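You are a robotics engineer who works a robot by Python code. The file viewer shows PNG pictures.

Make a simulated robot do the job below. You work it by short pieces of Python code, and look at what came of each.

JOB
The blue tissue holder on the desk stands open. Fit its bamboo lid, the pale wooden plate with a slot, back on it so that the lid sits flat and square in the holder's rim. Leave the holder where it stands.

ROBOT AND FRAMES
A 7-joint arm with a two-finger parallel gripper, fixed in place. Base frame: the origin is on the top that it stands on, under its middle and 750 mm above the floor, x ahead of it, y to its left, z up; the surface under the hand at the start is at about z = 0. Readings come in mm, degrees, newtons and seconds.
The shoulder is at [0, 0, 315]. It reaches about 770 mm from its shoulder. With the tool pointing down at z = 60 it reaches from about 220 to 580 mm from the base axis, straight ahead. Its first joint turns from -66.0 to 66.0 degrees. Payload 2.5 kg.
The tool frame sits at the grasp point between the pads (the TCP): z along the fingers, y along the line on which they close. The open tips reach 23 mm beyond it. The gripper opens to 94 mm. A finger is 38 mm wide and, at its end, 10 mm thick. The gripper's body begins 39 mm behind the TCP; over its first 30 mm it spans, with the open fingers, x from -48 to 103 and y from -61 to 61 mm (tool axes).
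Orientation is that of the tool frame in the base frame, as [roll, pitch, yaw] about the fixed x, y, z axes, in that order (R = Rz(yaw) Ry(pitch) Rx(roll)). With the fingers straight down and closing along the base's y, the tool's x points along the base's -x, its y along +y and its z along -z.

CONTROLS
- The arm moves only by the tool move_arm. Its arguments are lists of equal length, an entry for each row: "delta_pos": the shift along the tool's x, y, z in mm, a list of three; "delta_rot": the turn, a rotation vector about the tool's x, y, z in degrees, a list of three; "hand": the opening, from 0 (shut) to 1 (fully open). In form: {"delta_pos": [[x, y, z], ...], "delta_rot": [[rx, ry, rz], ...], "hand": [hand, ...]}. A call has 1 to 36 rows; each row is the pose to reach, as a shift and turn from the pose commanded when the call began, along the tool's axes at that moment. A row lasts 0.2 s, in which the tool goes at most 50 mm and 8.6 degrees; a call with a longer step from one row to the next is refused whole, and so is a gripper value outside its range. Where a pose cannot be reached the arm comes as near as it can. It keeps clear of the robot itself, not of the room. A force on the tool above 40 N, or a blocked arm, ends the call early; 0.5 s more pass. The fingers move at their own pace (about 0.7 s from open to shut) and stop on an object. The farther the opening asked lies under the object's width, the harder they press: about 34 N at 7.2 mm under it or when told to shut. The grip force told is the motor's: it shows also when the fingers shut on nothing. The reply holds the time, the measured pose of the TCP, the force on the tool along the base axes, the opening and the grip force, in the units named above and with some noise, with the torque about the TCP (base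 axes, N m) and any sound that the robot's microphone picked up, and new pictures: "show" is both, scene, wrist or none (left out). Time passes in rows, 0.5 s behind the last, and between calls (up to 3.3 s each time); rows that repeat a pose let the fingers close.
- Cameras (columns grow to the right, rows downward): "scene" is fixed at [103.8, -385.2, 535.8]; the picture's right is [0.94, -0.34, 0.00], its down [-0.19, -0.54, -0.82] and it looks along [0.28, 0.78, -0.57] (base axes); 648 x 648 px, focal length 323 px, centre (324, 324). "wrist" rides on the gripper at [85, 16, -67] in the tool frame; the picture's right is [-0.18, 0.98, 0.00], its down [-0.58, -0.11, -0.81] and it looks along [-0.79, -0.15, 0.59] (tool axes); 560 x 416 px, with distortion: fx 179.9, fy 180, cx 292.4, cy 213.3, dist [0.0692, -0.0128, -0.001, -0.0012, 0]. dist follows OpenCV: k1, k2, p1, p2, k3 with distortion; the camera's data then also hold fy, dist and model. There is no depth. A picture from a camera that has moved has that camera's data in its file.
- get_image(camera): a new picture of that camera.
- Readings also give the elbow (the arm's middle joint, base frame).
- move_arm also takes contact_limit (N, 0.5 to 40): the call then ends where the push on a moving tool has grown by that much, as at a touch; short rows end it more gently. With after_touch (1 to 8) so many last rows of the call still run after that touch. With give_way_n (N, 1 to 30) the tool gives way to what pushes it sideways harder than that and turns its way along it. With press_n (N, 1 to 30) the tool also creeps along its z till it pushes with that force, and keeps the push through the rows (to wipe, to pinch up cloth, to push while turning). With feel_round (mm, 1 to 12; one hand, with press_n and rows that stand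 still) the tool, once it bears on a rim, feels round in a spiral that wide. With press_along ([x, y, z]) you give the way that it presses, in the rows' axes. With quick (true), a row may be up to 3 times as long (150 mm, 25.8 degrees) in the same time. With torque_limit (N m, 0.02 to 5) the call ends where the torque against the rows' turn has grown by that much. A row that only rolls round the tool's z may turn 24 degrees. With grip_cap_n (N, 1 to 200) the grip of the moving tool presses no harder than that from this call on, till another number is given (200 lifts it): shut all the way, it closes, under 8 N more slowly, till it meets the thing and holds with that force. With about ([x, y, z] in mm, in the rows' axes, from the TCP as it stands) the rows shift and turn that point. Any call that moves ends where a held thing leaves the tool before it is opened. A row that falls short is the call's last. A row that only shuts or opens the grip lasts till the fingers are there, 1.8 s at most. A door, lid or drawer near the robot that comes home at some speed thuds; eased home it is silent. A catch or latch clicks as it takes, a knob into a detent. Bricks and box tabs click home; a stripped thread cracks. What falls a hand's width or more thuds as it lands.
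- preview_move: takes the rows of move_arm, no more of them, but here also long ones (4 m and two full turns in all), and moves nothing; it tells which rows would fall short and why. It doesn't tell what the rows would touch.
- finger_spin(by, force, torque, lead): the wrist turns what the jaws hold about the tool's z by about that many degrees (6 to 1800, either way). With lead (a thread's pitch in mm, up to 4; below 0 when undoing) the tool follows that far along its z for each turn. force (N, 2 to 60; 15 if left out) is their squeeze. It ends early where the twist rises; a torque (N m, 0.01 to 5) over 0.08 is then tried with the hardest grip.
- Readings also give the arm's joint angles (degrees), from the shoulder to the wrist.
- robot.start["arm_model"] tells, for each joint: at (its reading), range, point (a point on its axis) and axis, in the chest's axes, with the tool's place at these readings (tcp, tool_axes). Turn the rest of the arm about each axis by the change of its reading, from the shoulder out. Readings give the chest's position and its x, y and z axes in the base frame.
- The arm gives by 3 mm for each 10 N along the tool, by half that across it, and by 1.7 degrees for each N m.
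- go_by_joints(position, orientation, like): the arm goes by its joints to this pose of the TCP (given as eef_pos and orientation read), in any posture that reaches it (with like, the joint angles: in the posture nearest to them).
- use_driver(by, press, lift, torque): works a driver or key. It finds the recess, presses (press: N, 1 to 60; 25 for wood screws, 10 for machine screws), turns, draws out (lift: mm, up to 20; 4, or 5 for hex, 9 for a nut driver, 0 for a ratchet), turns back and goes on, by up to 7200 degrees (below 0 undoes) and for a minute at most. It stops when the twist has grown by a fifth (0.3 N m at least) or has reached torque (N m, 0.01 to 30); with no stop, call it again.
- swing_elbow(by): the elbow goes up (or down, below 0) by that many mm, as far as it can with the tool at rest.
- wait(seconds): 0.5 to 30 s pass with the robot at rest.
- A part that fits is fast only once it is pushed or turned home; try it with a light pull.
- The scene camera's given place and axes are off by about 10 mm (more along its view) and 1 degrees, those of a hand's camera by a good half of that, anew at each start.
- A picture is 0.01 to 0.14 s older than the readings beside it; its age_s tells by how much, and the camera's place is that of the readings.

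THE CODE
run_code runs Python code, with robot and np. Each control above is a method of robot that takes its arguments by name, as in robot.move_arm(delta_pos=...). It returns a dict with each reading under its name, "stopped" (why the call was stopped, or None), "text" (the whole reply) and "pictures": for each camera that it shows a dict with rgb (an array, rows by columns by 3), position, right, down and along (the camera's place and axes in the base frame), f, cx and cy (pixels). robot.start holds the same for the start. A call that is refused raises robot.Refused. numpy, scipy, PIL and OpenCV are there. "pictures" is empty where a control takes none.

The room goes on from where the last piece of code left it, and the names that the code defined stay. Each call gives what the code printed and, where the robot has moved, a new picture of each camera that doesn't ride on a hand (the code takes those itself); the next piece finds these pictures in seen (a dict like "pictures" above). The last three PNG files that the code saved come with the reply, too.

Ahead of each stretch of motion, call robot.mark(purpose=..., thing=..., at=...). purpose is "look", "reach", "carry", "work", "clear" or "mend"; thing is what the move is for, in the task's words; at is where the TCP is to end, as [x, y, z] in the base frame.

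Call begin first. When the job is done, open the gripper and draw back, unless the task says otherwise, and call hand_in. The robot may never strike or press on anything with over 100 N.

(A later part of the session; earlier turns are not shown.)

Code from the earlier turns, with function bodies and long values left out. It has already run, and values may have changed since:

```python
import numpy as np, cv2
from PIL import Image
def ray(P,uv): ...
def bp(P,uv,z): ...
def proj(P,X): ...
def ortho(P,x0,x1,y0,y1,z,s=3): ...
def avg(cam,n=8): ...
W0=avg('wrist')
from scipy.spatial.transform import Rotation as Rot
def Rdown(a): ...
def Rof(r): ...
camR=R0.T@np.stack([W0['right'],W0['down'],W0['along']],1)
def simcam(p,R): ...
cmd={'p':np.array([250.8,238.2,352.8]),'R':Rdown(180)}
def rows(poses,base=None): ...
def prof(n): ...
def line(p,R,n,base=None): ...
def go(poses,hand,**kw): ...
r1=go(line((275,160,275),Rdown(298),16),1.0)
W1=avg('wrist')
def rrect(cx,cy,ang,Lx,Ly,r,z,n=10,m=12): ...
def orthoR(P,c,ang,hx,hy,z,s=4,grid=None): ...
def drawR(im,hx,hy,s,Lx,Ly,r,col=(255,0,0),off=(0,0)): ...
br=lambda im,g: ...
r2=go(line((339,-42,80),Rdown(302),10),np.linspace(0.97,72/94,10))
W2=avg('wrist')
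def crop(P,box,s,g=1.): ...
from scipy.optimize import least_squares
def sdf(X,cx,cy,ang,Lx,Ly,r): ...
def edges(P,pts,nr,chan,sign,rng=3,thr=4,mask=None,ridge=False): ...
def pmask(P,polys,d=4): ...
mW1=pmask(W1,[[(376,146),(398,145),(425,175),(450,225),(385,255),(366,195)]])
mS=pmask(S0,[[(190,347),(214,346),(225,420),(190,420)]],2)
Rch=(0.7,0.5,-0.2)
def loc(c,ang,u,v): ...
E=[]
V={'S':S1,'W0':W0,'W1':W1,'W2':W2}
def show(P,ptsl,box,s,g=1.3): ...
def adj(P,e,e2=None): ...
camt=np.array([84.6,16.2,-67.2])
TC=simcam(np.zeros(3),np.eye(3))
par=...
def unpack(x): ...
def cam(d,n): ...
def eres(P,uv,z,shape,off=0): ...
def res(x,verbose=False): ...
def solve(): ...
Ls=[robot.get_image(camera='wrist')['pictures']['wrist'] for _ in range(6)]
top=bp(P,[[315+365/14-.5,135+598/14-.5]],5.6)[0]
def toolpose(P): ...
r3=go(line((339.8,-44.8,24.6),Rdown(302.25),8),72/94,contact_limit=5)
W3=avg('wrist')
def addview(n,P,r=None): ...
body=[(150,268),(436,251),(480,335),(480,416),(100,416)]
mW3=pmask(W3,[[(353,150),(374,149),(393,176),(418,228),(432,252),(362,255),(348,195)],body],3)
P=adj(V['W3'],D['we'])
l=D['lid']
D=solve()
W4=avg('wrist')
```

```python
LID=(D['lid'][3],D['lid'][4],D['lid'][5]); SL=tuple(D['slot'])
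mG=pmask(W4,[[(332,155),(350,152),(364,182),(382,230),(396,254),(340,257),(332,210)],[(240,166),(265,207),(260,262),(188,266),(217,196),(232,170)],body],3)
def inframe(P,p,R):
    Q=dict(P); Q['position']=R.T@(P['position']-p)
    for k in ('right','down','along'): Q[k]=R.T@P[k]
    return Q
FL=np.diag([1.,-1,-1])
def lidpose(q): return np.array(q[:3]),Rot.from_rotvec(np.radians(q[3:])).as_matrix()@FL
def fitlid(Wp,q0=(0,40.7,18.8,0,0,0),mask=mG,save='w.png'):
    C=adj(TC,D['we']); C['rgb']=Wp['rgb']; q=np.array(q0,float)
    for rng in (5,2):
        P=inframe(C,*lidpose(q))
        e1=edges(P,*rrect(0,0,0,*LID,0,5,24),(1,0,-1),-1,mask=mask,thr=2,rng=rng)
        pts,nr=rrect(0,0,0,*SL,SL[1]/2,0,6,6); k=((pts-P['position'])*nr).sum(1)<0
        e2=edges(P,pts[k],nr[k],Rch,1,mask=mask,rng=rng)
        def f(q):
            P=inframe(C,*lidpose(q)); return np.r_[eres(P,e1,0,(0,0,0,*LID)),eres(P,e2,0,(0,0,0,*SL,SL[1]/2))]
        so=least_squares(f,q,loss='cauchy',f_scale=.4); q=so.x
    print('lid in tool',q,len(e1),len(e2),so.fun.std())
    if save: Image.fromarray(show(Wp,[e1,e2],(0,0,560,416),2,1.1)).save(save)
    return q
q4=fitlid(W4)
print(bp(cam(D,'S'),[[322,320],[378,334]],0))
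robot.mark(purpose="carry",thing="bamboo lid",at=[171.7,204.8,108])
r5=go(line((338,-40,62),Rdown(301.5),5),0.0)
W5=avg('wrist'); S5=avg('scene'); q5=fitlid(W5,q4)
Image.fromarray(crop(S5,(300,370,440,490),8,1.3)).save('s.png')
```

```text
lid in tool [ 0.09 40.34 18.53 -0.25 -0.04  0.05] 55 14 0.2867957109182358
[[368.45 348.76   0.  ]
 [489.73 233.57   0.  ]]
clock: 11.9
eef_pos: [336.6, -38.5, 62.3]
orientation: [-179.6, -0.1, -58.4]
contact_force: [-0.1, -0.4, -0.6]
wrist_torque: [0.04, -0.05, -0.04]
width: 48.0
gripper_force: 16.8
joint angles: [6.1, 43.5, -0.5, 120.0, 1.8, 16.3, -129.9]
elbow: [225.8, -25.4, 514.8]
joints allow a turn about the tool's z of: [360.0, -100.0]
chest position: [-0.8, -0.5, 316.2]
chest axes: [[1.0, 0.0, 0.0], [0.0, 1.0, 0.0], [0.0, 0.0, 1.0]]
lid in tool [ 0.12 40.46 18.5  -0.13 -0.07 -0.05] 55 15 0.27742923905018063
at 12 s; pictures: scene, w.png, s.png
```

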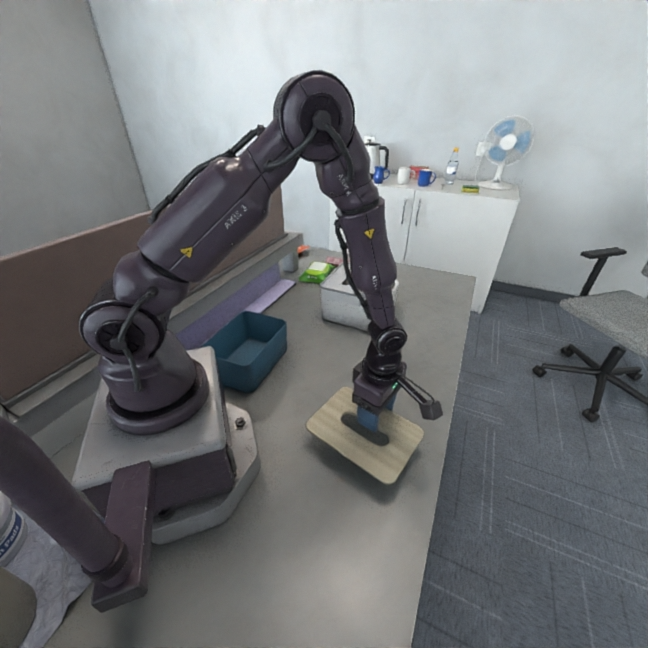

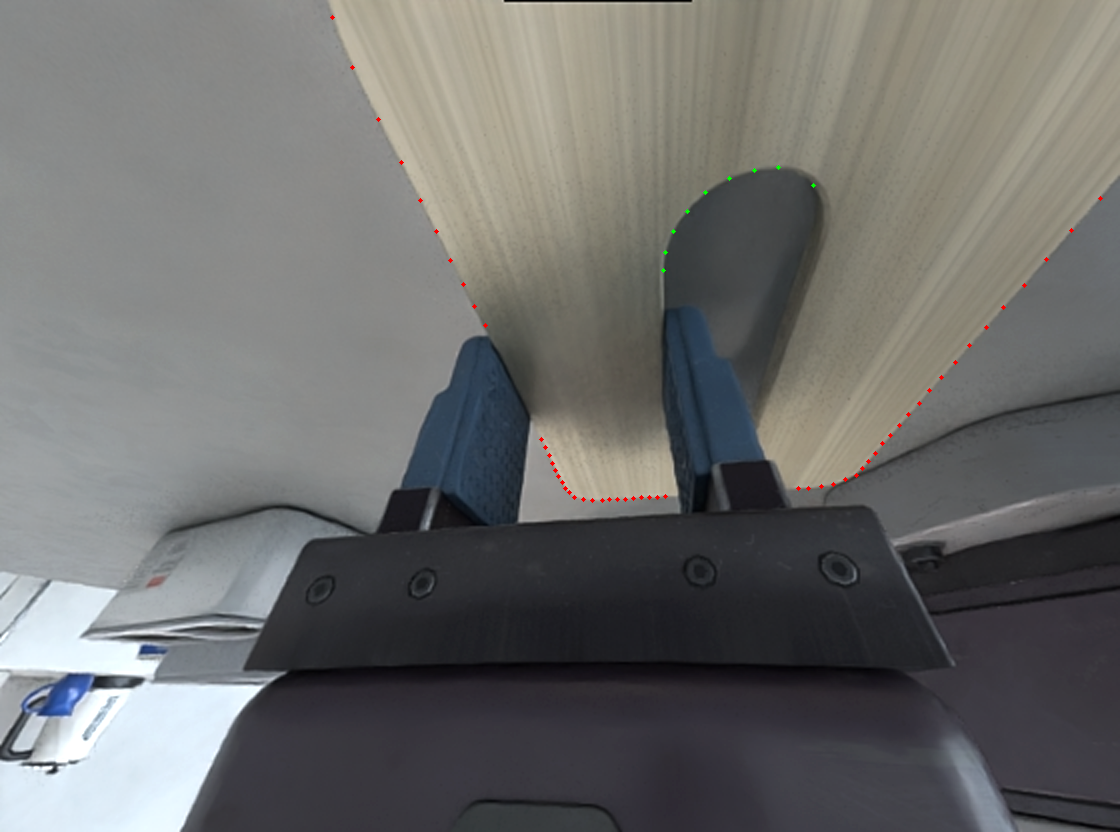

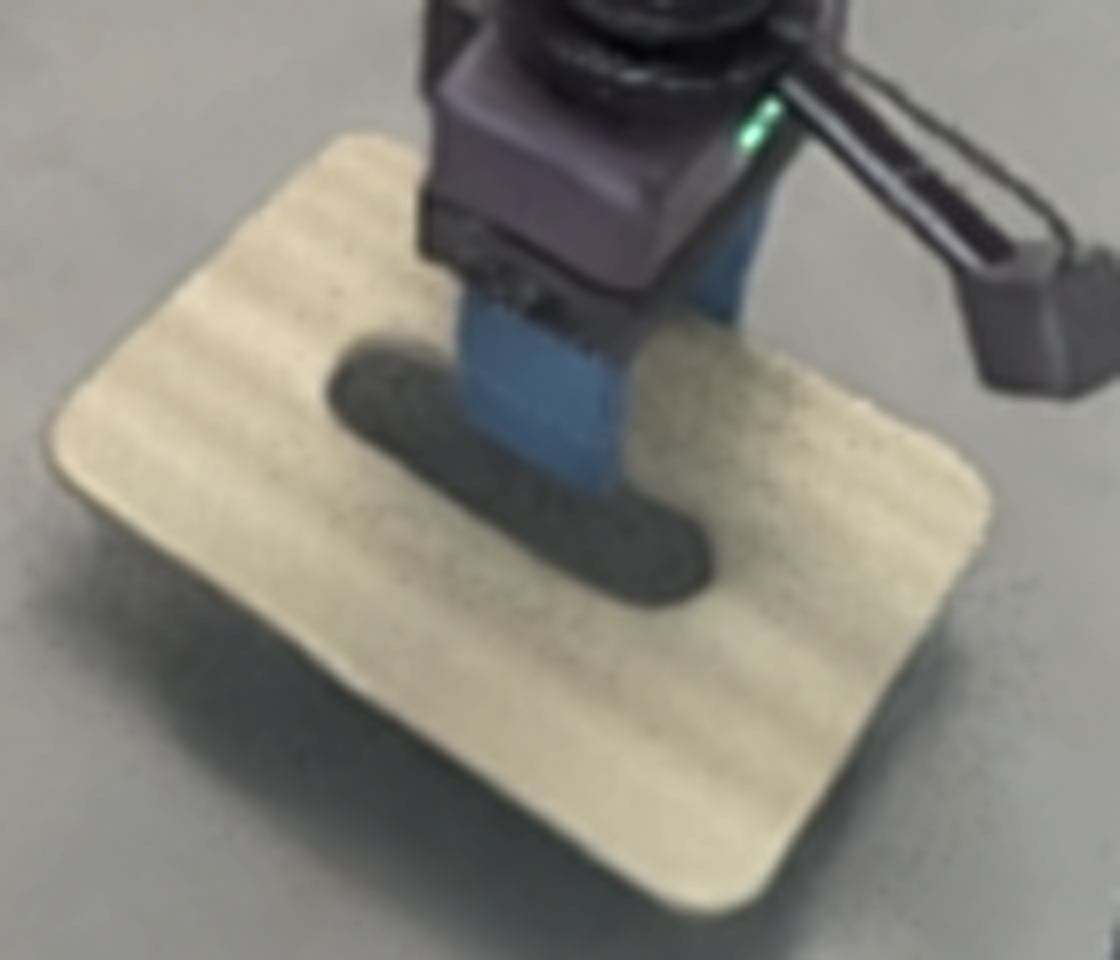

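```python
def target(D,q,z):
    h=D['h']; R=Rdown(h[2]+180)@Rot.from_rotvec(np.radians([0,0,q[5]])).as_matrix().T
    p=np.array([h[0],h[1],0])-R@q[:3]; p[2]=z; return p,R
pT,RT=target(D,q5,108); print(pT)
pA=pT+RT@[0,-75,0]; pA[2]=135; print(pA)
cmd.update(p=np.array([337.0,-38.5,62.3]))
b0,b1,b2,b3=cmd['p'].copy(),np.array([336,-5,135.]),np.array([290,90,150.]),pA
poses=[((1-t)**3*b0+3*t*(1-t)**2*b1+3*t*t*(1-t)*b2+t**3*b3, Rdown(301.5+(227.05-301.5)*t)) for t in prof(14)]
for p,R in poses[::2]:
    c=np.array([p+R@[x,40.5+y,24] for x in(-90,90) for y in (-65,0,65)]); print(p,np.hypot(c[:,0],c[:,1]).min().round(),np.hypot(c[:,0],c[:,1]).max().round())
dp,dr=rows(poses); pv=robot.preview_move(delta_pos=dp,delta_rot=dr,hand=[0]*len(dp))['text']; print(pv)
if 'every row' in pv:
    r6=go(poses,0.0)
    W6=avg('wrist'); S6=avg('scene'); q6=fitlid(W6,q5)
    Image.fromarray(crop(S6,(195,280,335,400),8,1.3)).save('s.png')
```

```text
[171.62 205.02 108.  ]
[226.49 153.88 135.  ]
[336.76 -35.07  69.16] 201.0 415.0
[332.37 -15.38  95.7 ] 207.0 395.0
[321.56  13.11 117.39] 226.0 363.0
[305.19  46.3  131.54] 194.0 364.0
[283.93  81.86 138.84] 159.0 371.0
[258.49 117.46 140.  ] 153.0 373.0
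[232.58 147.61 136.36] 175.0 369.0
every row is in reach
clock: 15.3
eef_pos: [227.9, 152.9, 135.1]
orientation: [-179.9, 0.2, -132.9]
contact_force: [0.0, 0.6, -1.9]
wrist_torque: [0.02, -0.02, 0.02]
width: 48.0
gripper_force: 16.8
joint angles: [-54.2, 25.4, -21.7, 136.3, 25.2, 21.6, -36.2]
elbow: [95.7, 117.3, 576.2]
joints allow a turn about the tool's z of: [220.0, -220.0]
chest position: [-0.8, -0.5, 316.2]
chest axes: [[1.0, 0.0, 0.0], [0.0, 1.0, 0.0], [0.0, 0.0, 1.0]]
lid in tool [ 0.07 40.36 18.52 -0.26 -0.02  0.01] 53 16 0.22050893597787252
at 15 s; pictures: scene, w.png, s.png
```

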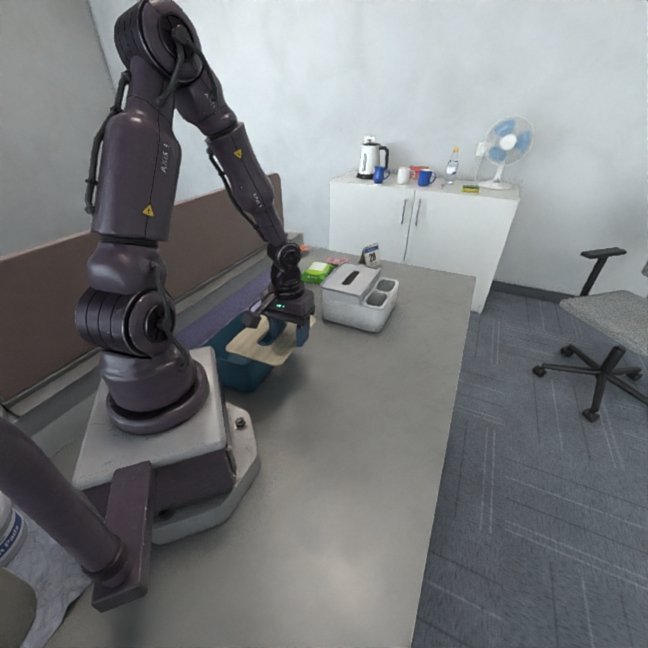

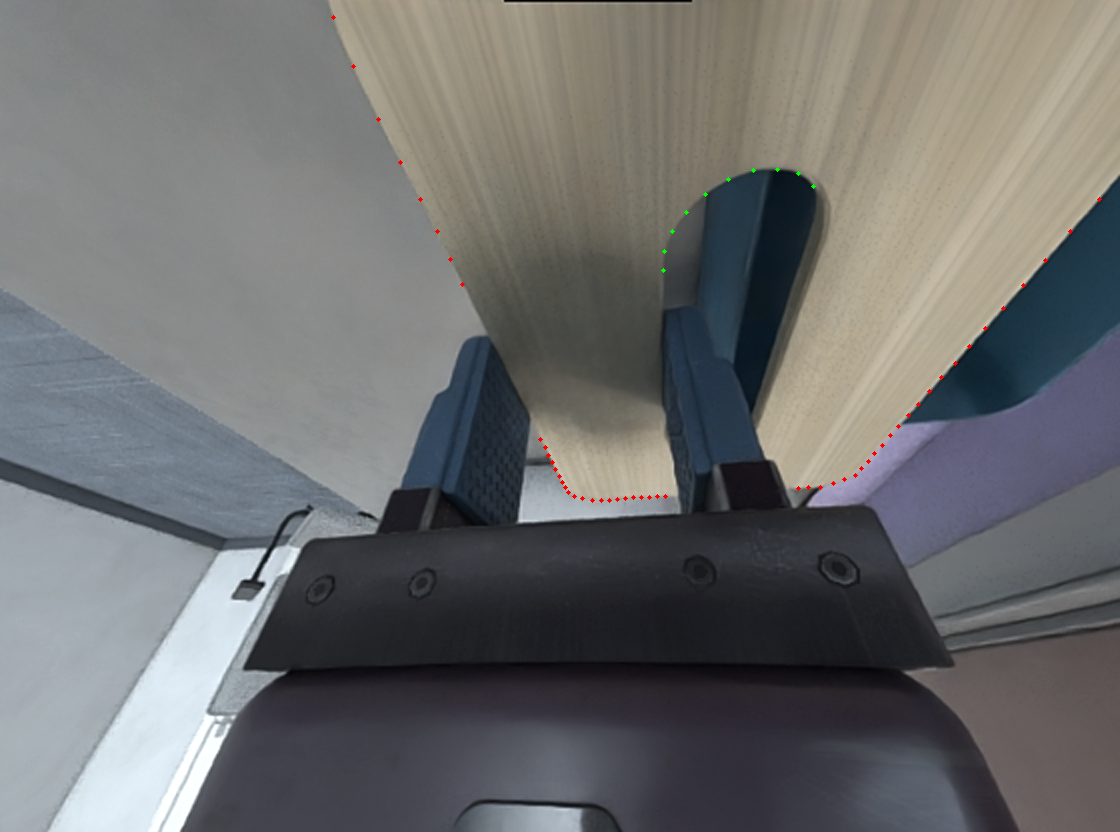

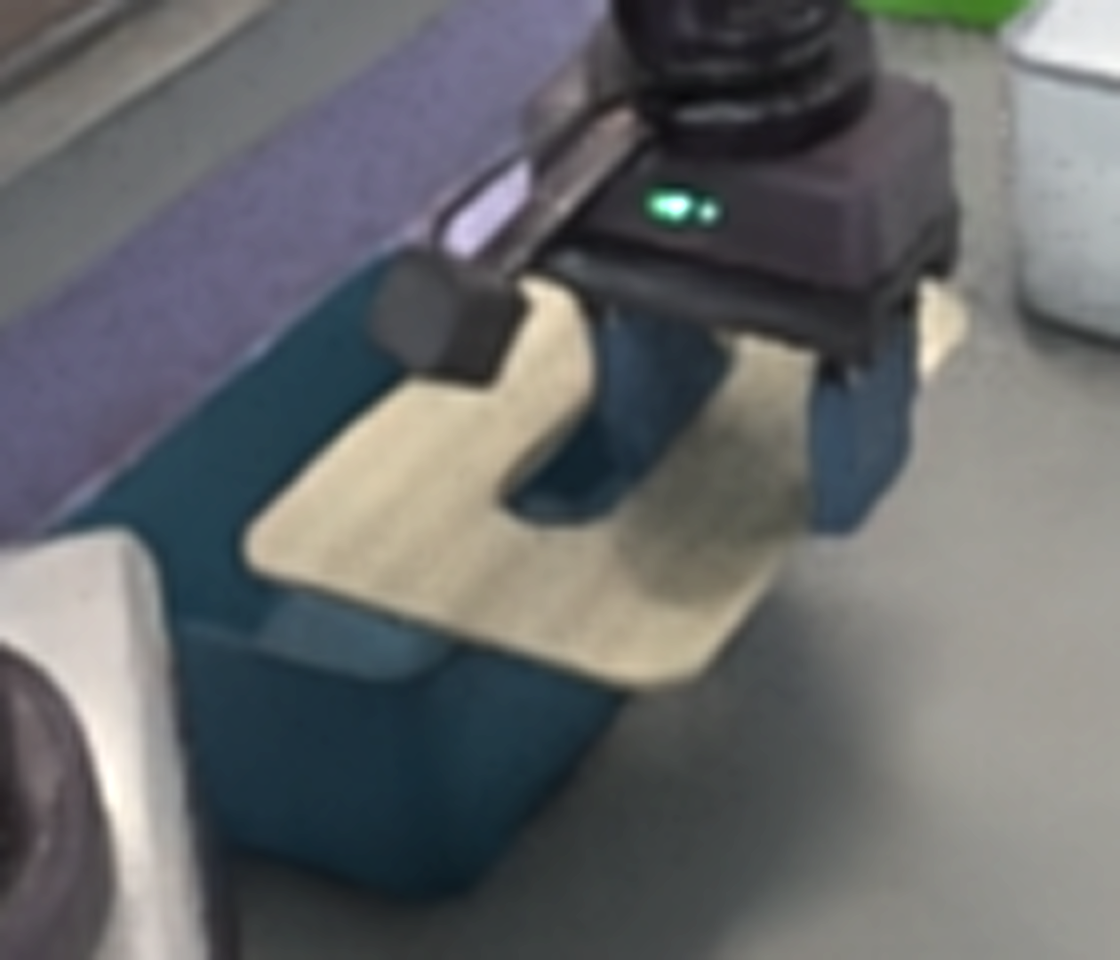

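```python
W6=avg('wrist',24)
addview('W6',W6,r6); P=adj(V['W6'],D['we']); h=D['h']; wl=D['wall'][0]
print(toolpose(W6)[0])
def vis(P,pts):
    c=pts-P['position']; return pts[c@P['along']/np.linalg.norm(c,axis=1)>.45]
po=proj(P,vis(P,rrect(*h,5,16)[0])); pi_=proj(P,vis(P,rrect(*h[:3],h[3]-2*wl,h[4]-2*wl,h[5]-wl,h[6],5,16)[0]))
Image.fromarray(show(W6,[po,pi_],(325,75,425,215),8,2)).save('w.png')
Image.fromarray(show(W6,[po,pi_],(440,140,560,230),10,1.8)).save('o.png')
```

```text
[226.88 153.82 135.36]
at 15 s; pictures: w.png, o.png
```

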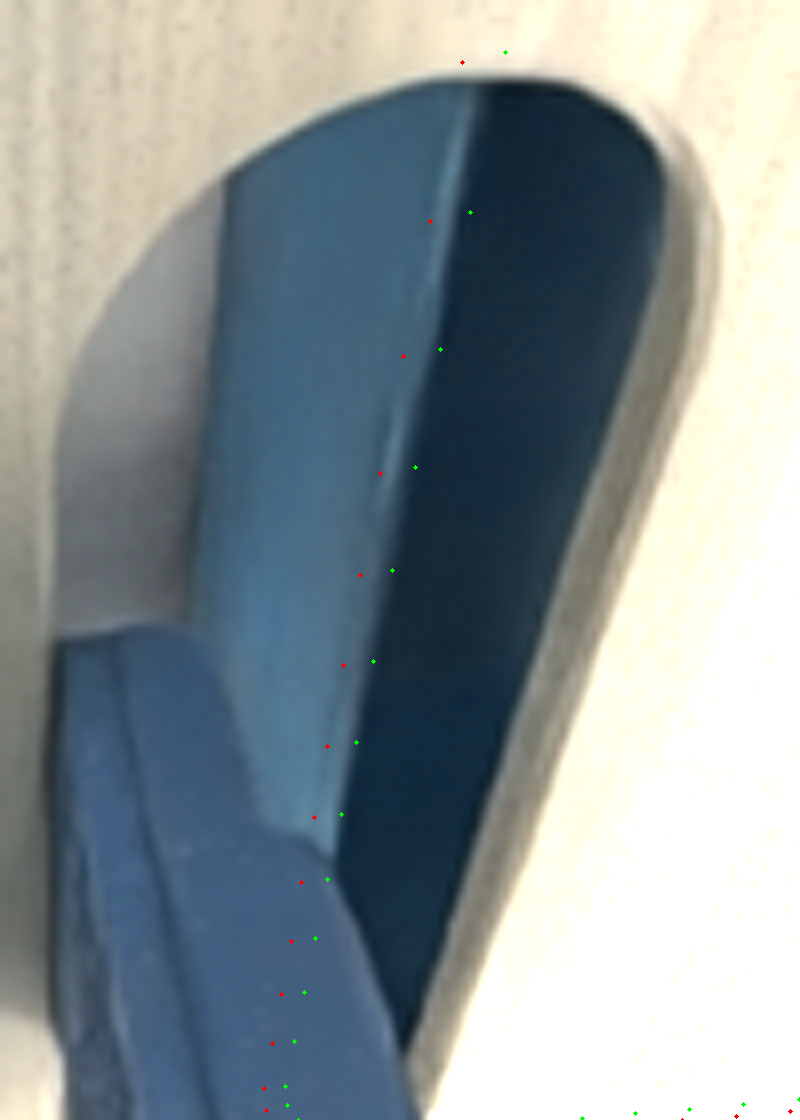

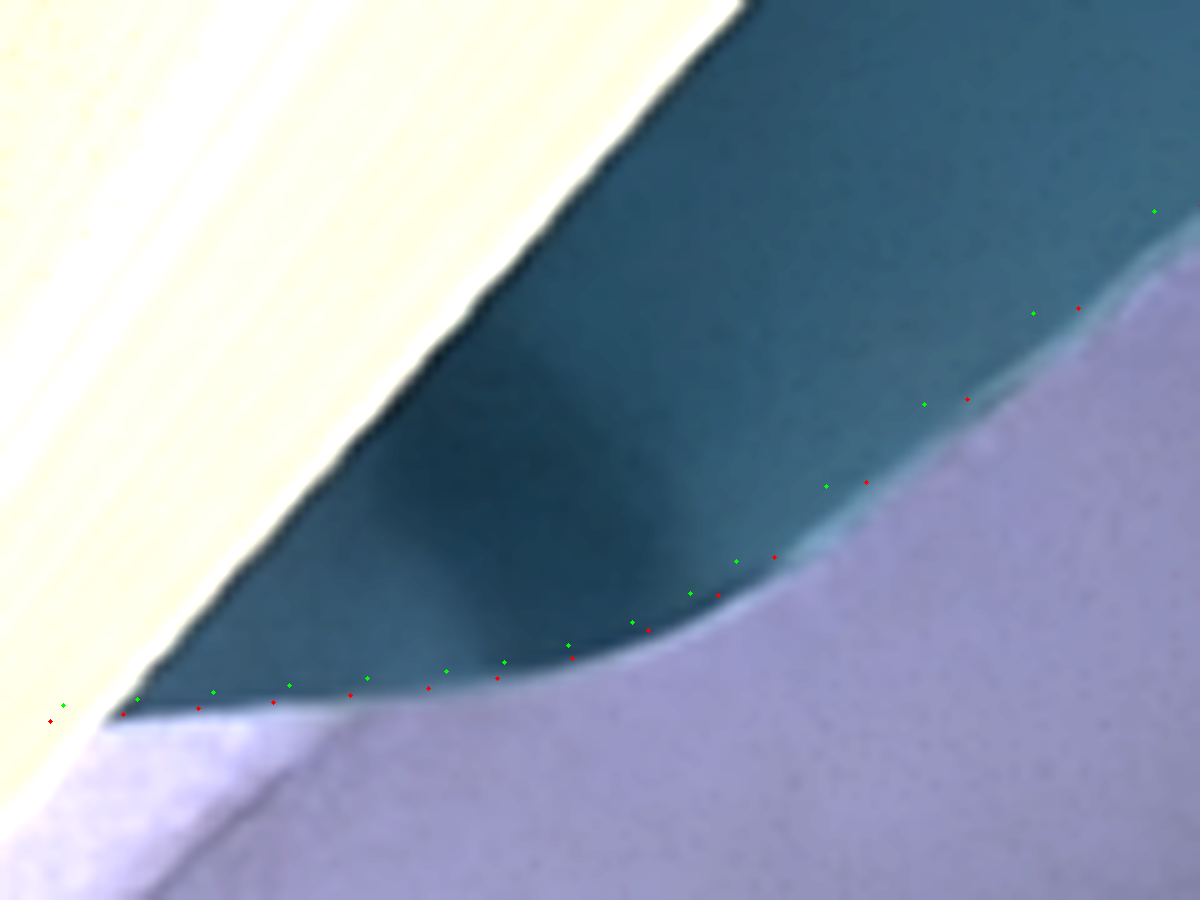

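```python
E=[e for e in E if e[1] not in('hout','hin')]
CH=(1,-0.75,0)
hh=np.array(h); hh[3:5]+=1.5
po,no=rrect(*hh,4,24); pi_,ni=rrect(*hh[:3],hh[3]-4,hh[4]-4,hh[5]-2,hh[6],4,24)
mW6far=1-pmask(W6,[[(456,210),(560,100),(560,225),(456,225)]],0)
mW6slot=1-pmask(W6,[[(375,88),(392,88),(374,178),(362,172)]],0)
for n,m,rng in (('W0',None,2.5),('W1',mW1,2.5),('S',mS,2),('W6',mW6far,5)):
    P=cam(D,n) if n!='W6' else adj(V[n],D['we'])
    far=((po-P['position'])*no).sum(1)>20
    E.append((n,'hout',edges(P,po[far],no[far],CH,1,mask=m,rng=rng,thr=3)))
P=adj(V['W6'],D['we']); near=((pi_-P['position'])*ni).sum(1)<-10
E.append(('W6','hin',edges(P,pi_[near],ni[near],(.3,.5,.2),-1,mask=mW6slot,rng=3,thr=3)))
P=cam(D,'W0'); E.append(('W0','hin',edges(P,pi_,ni,(-0.6,.2,.8),1,rng=2,thr=3)))
# held lid as seen by the scene camera
addview('W5',W5,r5); qL=(q4+q5+q6)/3
def heldframe(d,n,P):
    C=cam(d,n); Ct=adj(TC,d['we'])
    R=np.stack([C['right'],C['down'],C['along']],1)@np.stack([Ct['right'],Ct['down'],Ct['along']],1).T
    p=C['position']-R@Ct['position']; pl,Rl=lidpose(qL)
    return inframe(P,p+R@pl,R@Rl)
D['vW5']=np.zeros(6); D['vW6']=np.zeros(6)
HE=[]
for n,Sx,poly in (('W5',S5,[[(351,370),(351,398),(357,422),(378,434),(394,412),(424,420),(445,420),(445,370)]]),('W6',S6,[[(240,312),(243,328),(258,328),(262,315),(272,320),(294,324),(292,348),(303,348),(310,335),(310,315),(316,312),(316,280),(260,280)]])):
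    P=cam(D,'S'); P['rgb']=Sx['rgb']; P=heldframe(D,n,P)
    HE.append((n,edges(P,*rrect(0,0,0,*LID,0,4,14),Rch,-1,mask=pmask(Sx,poly,3),rng=2)))
res0=res if 'res0' not in globals() else res0
def res(x,verbose=False):
    d=unpack(x); out=[res0(x,verbose)]
    for n,uv in HE:
        r=eres(heldframe(d,n,cam(d,'S')),uv,-0.7,(0,0,0,*LID),-d['gr'][0])
        if verbose: print('held',n,len(r),np.median(r).round(2),r.std().round(2))
        r=r/.5; out.append(np.sign(r)*np.sqrt(2*np.log1p(r*r/2))*0.7)
    return np.concatenate(out)
par['gr']=([.7],[1.])
D=solve()
Image.fromarray(np.hstack([show(W1,[e[2] for e in E if e[0]=='W1'],(285,65,440,210),5),show(S6,[HE[1][1]],(195,280,350,425),5)])).save('o.png')
Image.fromarray(show(W0,[e[2] for e in E if e[0]=='W0'],(235,0,345,60),10)).save('w.png')
Image.fromarray(show(W6,[e[2] for e in E if e[0]=='W6'],(330,70,560,230),6,1.8)).save('s.png')
```

```text
S lid 72 0.09 0.24
S slot 36 -0.01 0.18
W0 lid 72 -0.0 0.17
W0 slot 36 -0.06 0.13
W2 lid 37 -0.05 0.21
W2 slot 31 0.05 0.5
W1 hmid 19 -0.02 0.19
S hmid 26 -0.05 0.4
W3 lid 52 0.01 0.3
W3 slot 18 0.17 1.17
W0 hout 23 0.02 0.46
W1 hout 66 -0.03 0.44
S hout 53 -0.04 0.32
W6 hout 15 0.12 0.41
W6 hin 4 4.44 0.26
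W0 hin 22 -0.0 0.48
[-0.1  -0.   -0.25 -0.1   0.18  0.06 -0.06  0.31]
[ 0.08 -0.34  0.31 -0.2  -0.26  0.17  0.04  1.25]
held W5 59 -0.02 0.33
held W6 31 -0.0 0.28
we [-0.46 -2.53  5.38  0.1  -0.13 -0.66] [0.28 0.48 0.63 0.1  0.11 0.09]
se [ 5.51  2.35 11.06 -0.42  0.17  0.01] [2.14 1.77 1.27 0.15 0.18 0.11]
lid [304.68 -65.87 122.19 179.27 129.23  15.9    6.02] [0.3  0.43 0.13 0.43 0.29 0.67 0.59]
slot [97.79 33.18] [0.3 0.2]
h [141.69 232.83  47.16 177.82 128.35  16.54  86.54] [0.51 0.56 0.2  0.46 0.58 0.61 0.68]
wall [2.38] [0.19]
f [18.45  0.4  22.76] [0.23 0.24 0.52]
vW0 [ 0.02 -0.17  0.03  0.04  0.1   0.  ] [0.38 0.37 0.38 0.08 0.07 0.08]
vW1 [-0.08  0.15  0.02 -0.08  0.    0.  ] [0.36 0.36 0.38 0.08 0.08 0.09]
vW2 [ 0.16  0.34  0.03 -0.06 -0.01  0.02] [0.3  0.3  0.31 0.08 0.08 0.09]
vW3 [ 0.   -0.11 -0.23  0.07 -0.02 -0.05] [0.29 0.31 0.31 0.08 0.08 0.08]
vW6 [ 0.02  0.01  0.19  0.01 -0.04 -0.02] [0.37 0.34 0.37 0.09 0.09 0.09]
vW5 [ 0.04 -0.2  -0.07  0.   -0.01 -0.01] [0.35 0.34 0.37 0.09 0.1  0.1 ]
gr [0.75] [0.26]
at 15 s; pictures: o.png, w.png, s.png
```

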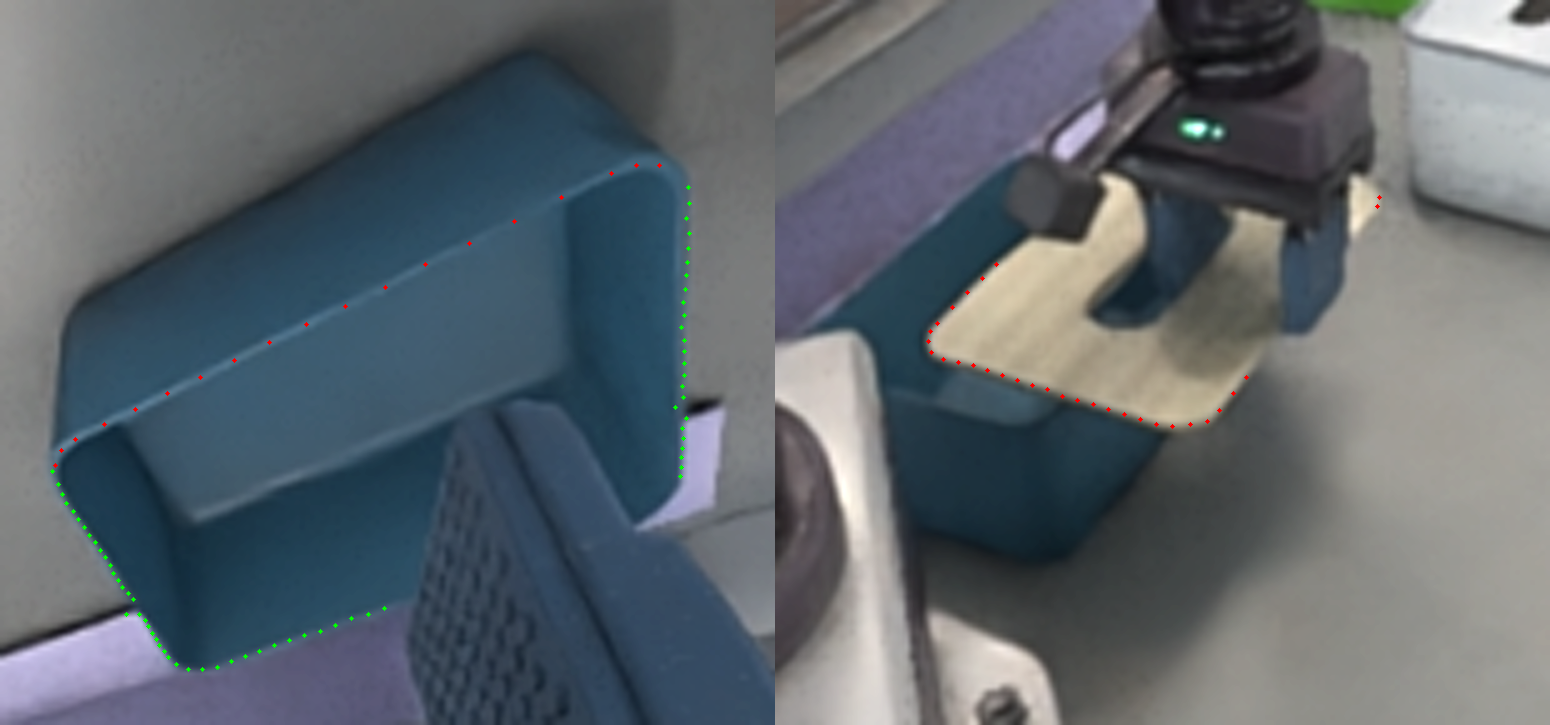

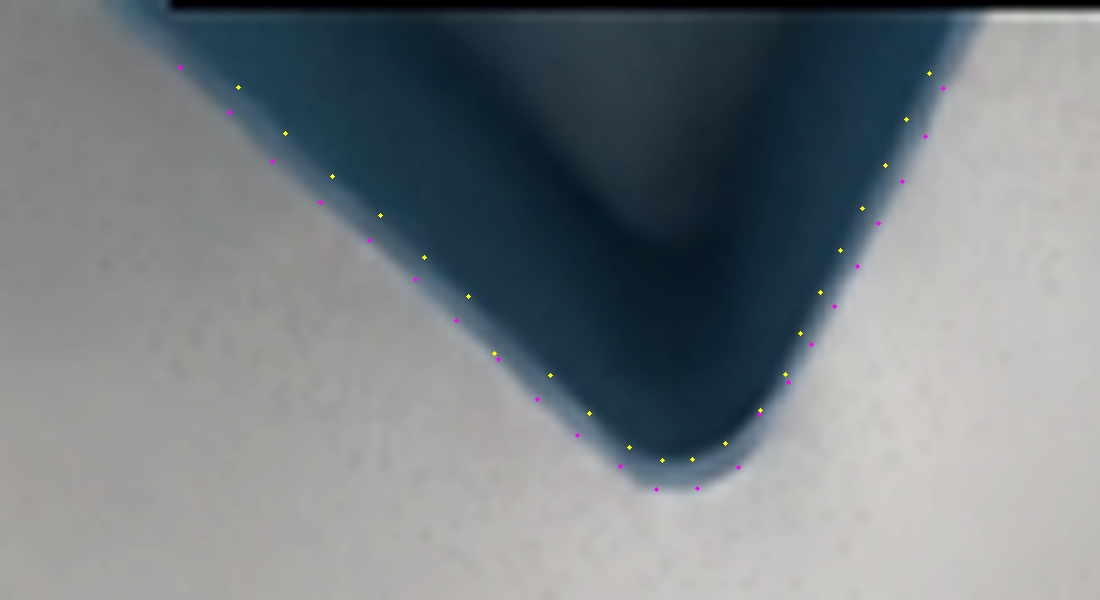

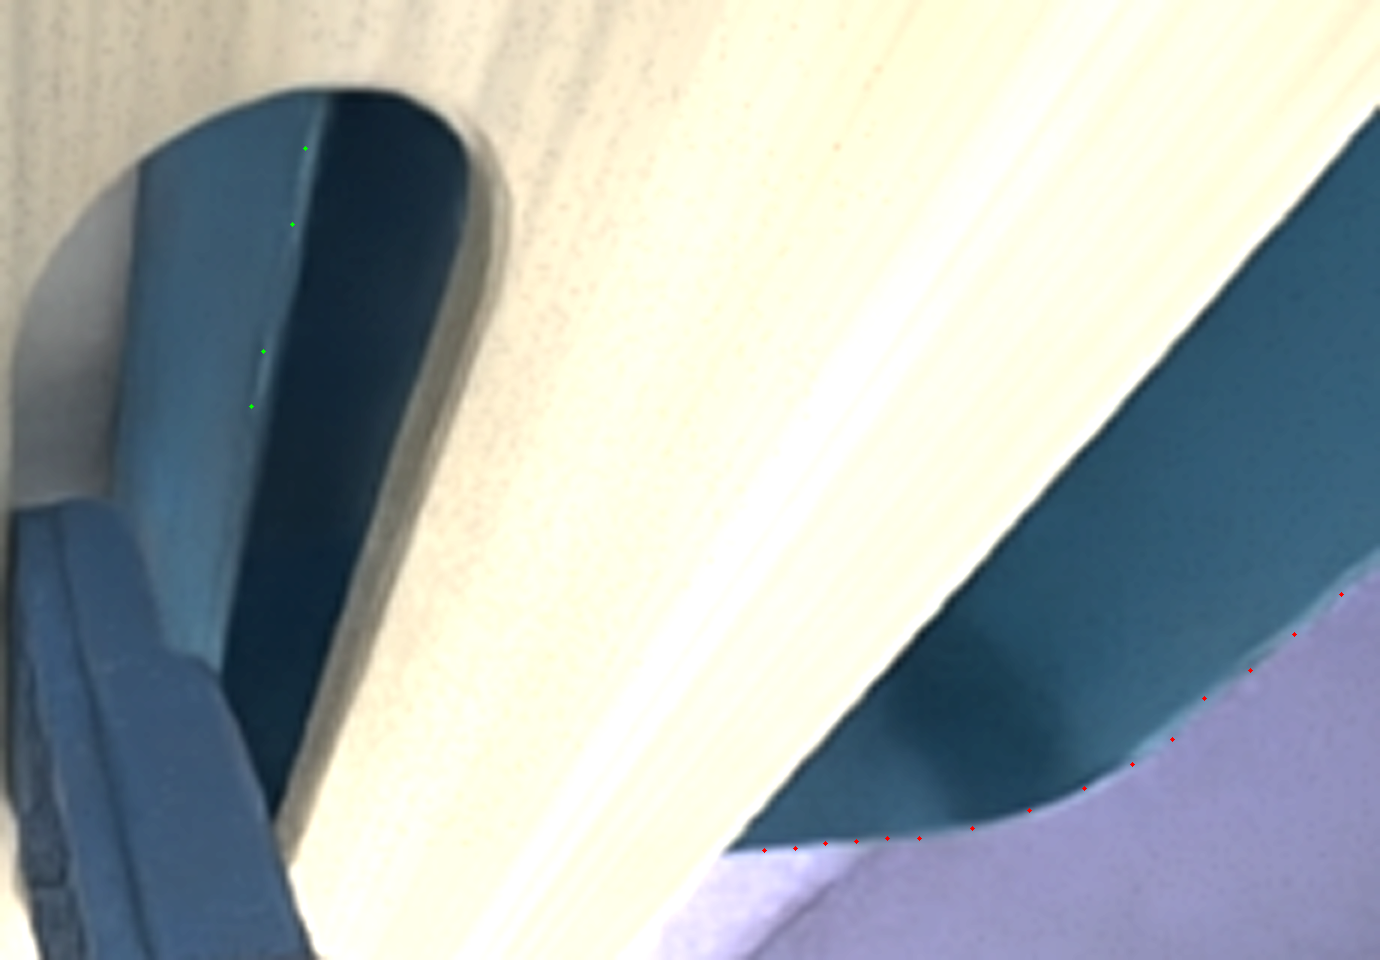

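```python
E=[e for e in E if not(e[0]=='W6' and e[1]=='hin')]
P=cam(D,'W6'); h=D['h']; wl=D['wall'][0]
pi_,ni=rrect(*h[:3],h[3]-2*wl,h[4]-2*wl,h[5]-wl,h[6],4,50); near=((pi_-P['position'])*ni).sum(1)<-10
E.append(('W6','hin',edges(P,pi_[near],ni[near],(.3,.5,.2),1,mask=mW6slot,rng=4,thr=3)))
D=solve()
q6=fitlid(W6,q6,save=None)
pT,RT=target(D,q6,108); print(pT,Rot.from_matrix(RT).as_euler('xyz',degrees=True))
Ph=heldframe(D,'W6',{'position':np.array([*D['h'][:2],D['h'][6]]),'right':Rdown(D['h'][2]+180)[:,0],'down':np.array([0,0,1.]),'along':np.zeros(3)}); print(Ph)
```

```text
S lid 72 0.09 0.24
S slot 36 -0.01 0.18
W0 lid 72 0.01 0.17
W0 slot 36 -0.05 0.14
W2 lid 37 -0.05 0.21
W2 slot 31 0.05 0.5
W1 hmid 19 -0.09 0.17
S hmid 26 -0.08 0.39
W3 lid 52 0.01 0.3
W3 slot 18 0.17 1.18
W0 hout 23 -0.02 0.46
W1 hout 66 -0.06 0.46
S hout 53 -0.05 0.32
W6 hout 15 0.09 0.46
W0 hin 22 -0.04 0.48
W6 hin 20 0.09 0.56
[-0.11 -0.02 -0.27 -0.12  0.09  0.09 -0.12  0.32]
[ 0.   -0.35  0.25 -0.22 -0.28  0.18  0.03  1.25]
held W5 59 -0.02 0.34
held W6 31 -0.03 0.3
we [-0.39 -2.42  4.97  0.1  -0.14 -0.68] [0.28 0.48 0.6  0.1  0.11 0.09]
se [ 5.61  2.57 10.61 -0.39  0.16 -0.02] [2.17 1.77 1.25 0.15 0.18 0.11]
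lid [304.73 -66.13 122.19 179.29 129.23  15.87   6.38] [0.3  0.41 0.13 0.44 0.29 0.67 0.56]
slot [97.8  33.17] [0.3 0.2]
h [141.67 232.56  47.33 177.84 128.58  16.57  86.8 ] [0.51 0.56 0.19 0.46 0.55 0.61 0.66]
wall [2.29] [0.18]
f [18.5   0.53 22.68] [0.23 0.24 0.52]
vW0 [-0.09 -0.11  0.19  0.01  0.1   0.01] [0.37 0.37 0.37 0.08 0.07 0.08]
vW1 [-0.11  0.11 -0.05 -0.08  0.03 -0.03] [0.36 0.36 0.38 0.08 0.08 0.09]
vW2 [ 0.18  0.35  0.   -0.06 -0.01  0.03] [0.3  0.3  0.31 0.08 0.08 0.09]
vW3 [ 0.01 -0.09 -0.26  0.07 -0.01 -0.05] [0.29 0.31 0.31 0.08 0.08 0.08]
vW6 [ 0.4  -0.05  0.18  0.04 -0.04 -0.01] [0.31 0.34 0.37 0.09 0.09 0.09]
vW5 [-0.02 -0.23 -0.14  0.01 -0.02 -0.02] [0.34 0.34 0.37 0.09 0.1  0.1 ]
gr [0.8] [0.26]
lid in tool [ 0.2  40.46 18.39 -0.21 -0.03  0.05] 53 16 0.2762229792741636
[171.58 205.32 108.  ] [-180.      0.   -132.62]
{'position': array([  0.7 , -75.97, -29.81]), 'right': array([1.  , 0.01, 0.  ]), 'down': array([-0., -0.,  1.]), 'along': array([0., 0., 0.])}
at 15 s; pictures: none, as the robot has not moved
```

```python
cmd.update(p=np.array([227.0,153.6,135.2]))
pH=pT.copy(); pH[2]=116
b0=cmd['p'].copy(); b1=np.array([*(b0[:2]*.2+pH[:2]*.8),133]); 
poses=[((1-t)**2*b0+2*t*(1-t)*b1+t*t*pH, Rdown(227.05+0.28*t)) for t in prof(7)]
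dp,dr=rows(poses+[(pT,RT)]); pv=robot.preview_move(delta_pos=dp,delta_rot=dr,hand=[0]*len(dp))['text']; print(pv)
if 'every row' in pv:
    r7=go(poses,0.0)
    W7=avg('wrist'); S7=avg('scene'); q7=fitlid(W7,q6); p,R=toolpose(W7); print(p,Rot.from_matrix(R).as_euler('xyz',degrees=True))
    Image.fromarray(crop(S7,(190,280,310,400),8,1.5)).save('s.png')
```

```text
every row is in reach
clock: 17.0
eef_pos: [171.8, 204.4, 115.3]
orientation: [-179.9, 0.3, -132.9]
contact_force: [-0.6, 0.6, -0.6]
wrist_torque: [-0.04, -0.04, 0.0]
width: 48.0
gripper_force: 16.7
joint angles: [-57.1, 27.5, -7.4, 137.4, 12.5, 15.5, -8.7]
elbow: [89.2, 133.4, 568.1]
joints allow a turn about the tool's z of: [190.0, -240.0]
chest position: [-0.8, -0.5, 316.2]
chest axes: [[1.0, 0.0, 0.0], [0.0, 1.0, 0.0], [0.0, 0.0, 1.0]]
lid in tool [ 0.21 40.38 18.45 -0.27 -0.08 -0.04] 55 16 0.245039024485211
[171.68 204.89 116.12] [-179.98    0.08 -133.07]
at 17 s; pictures: scene, w.png, s.png
```

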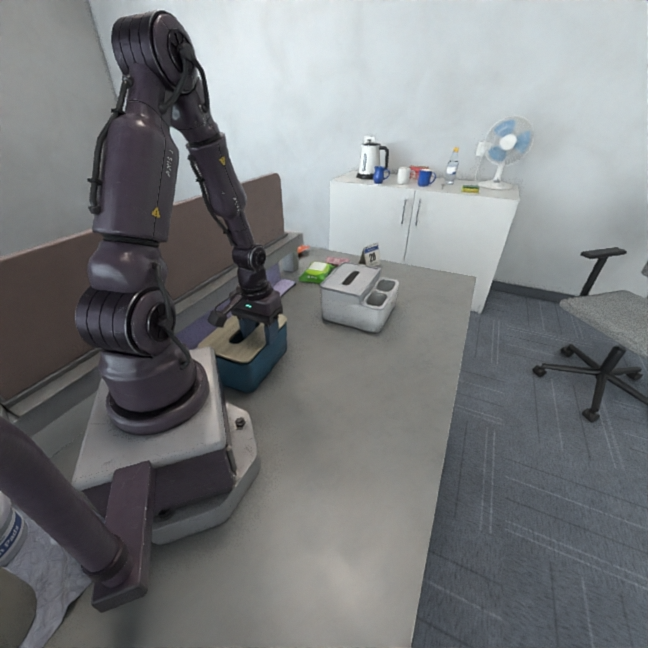

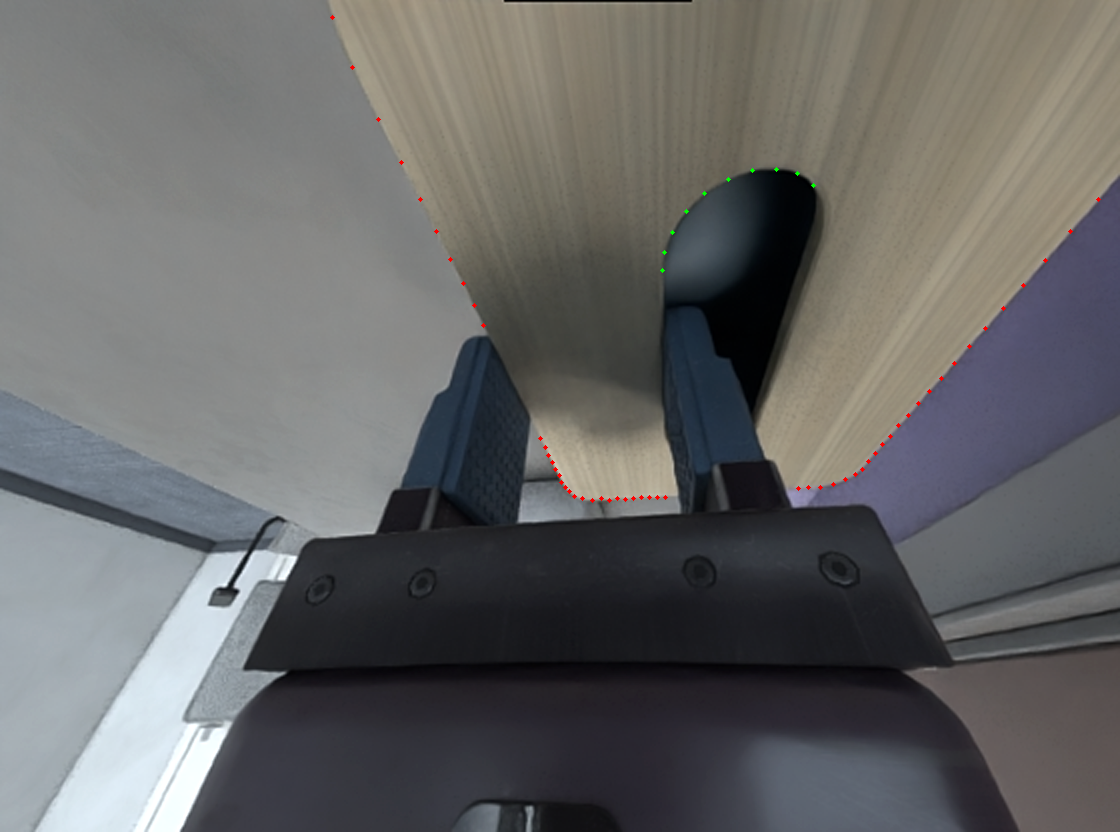

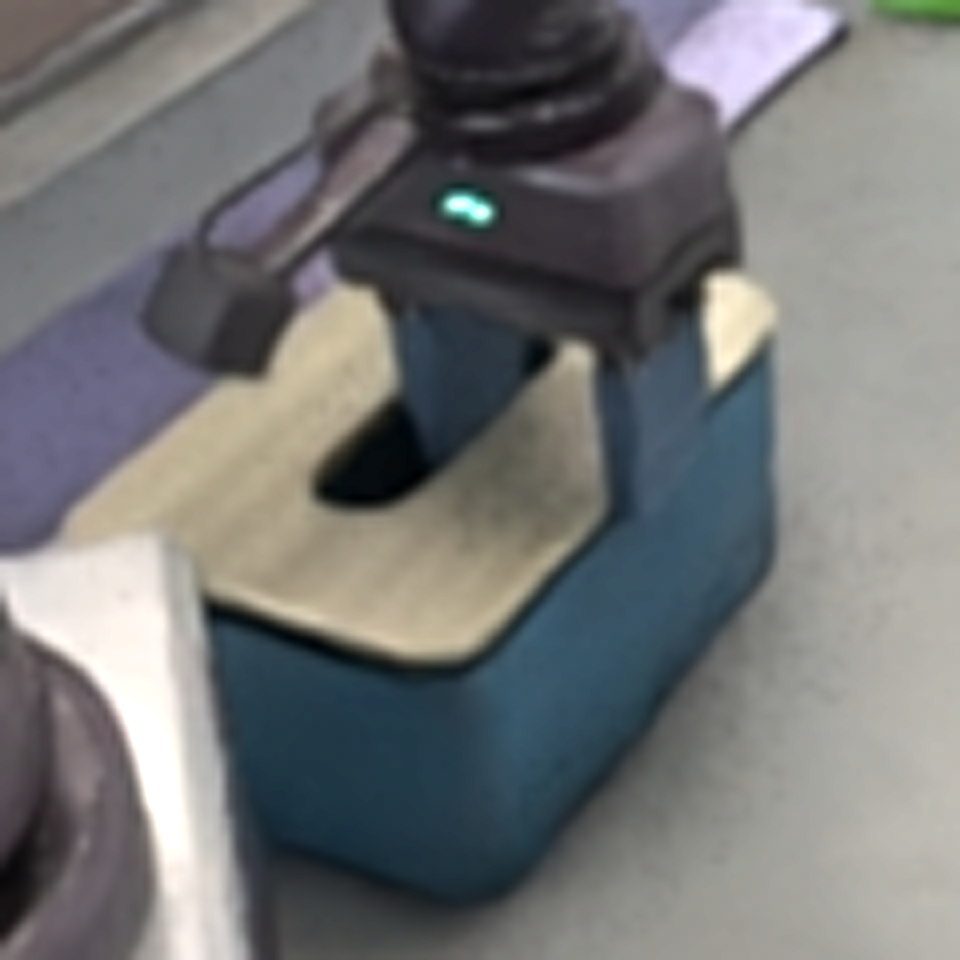

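```python
cmd.update(p=np.array([171.7,204.75,115.8]),R=Rot.from_euler('xyz',[-179.95,0.12,-132.95],degrees=True).as_matrix())
pE=np.array([171.5,205.2,105.0]); RE=Rdown(227.28); b=dict(cmd)
poses=[]
for i,z in enumerate([114.2,112.8,111.8,111,110.2,109.4,108.6,107.8,107,106.2,105.4,104.6]):
    t=min(1,(i+1)/2); poses.append((np.array([*(b['p'][:2]*(1-t)+pE[:2]*t),z]),RE))
robot.mark(purpose="carry",thing="bamboo lid",at=[171.5,205.2,108])
r8=go(poses,0.0,contact_limit=3.5)
W8=avg('wrist'); S8=avg('scene',16); q8=fitlid(W8,q7); p,R=toolpose(W8); print(p,Rot.from_matrix(R).as_euler('xyz',degrees=True))
Image.fromarray(crop(S8,(190,280,310,400),8,1.5)).save('s.png')
```

```text
clock: 19.2
eef_pos: [171.1, 206.1, 110.0]
orientation: [179.9, -0.1, -132.6]
contact_force: [-0.5, 0.2, 1.0]
wrist_torque: [-0.03, -0.04, 0.0]
width: 48.0
gripper_force: 17.0
joint angles: [-54.3, 28.8, -4.6, 137.1, 9.2, 14.4, -6.1]
elbow: [101.8, 133.9, 566.2]
joints allow a turn about the tool's z of: [190.0, -240.0]
chest position: [-0.8, -0.5, 316.2]
chest axes: [[1.0, 0.0, 0.0], [0.0, 1.0, 0.0], [0.0, 0.0, 1.0]]
stopped in row 9: the force on the tool changed by as much as was asked; the commanded pose now lies on the row's line, as far along as the tool got
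lid in tool [ 0.24 40.37 18.37 -0.18 -0.05 -0.02] 54 16 0.2317184424325591
[171.7  205.35 110.04] [ 179.88   -0.09 -132.58]
at 19 s; pictures: scene, w.png, s.png
```

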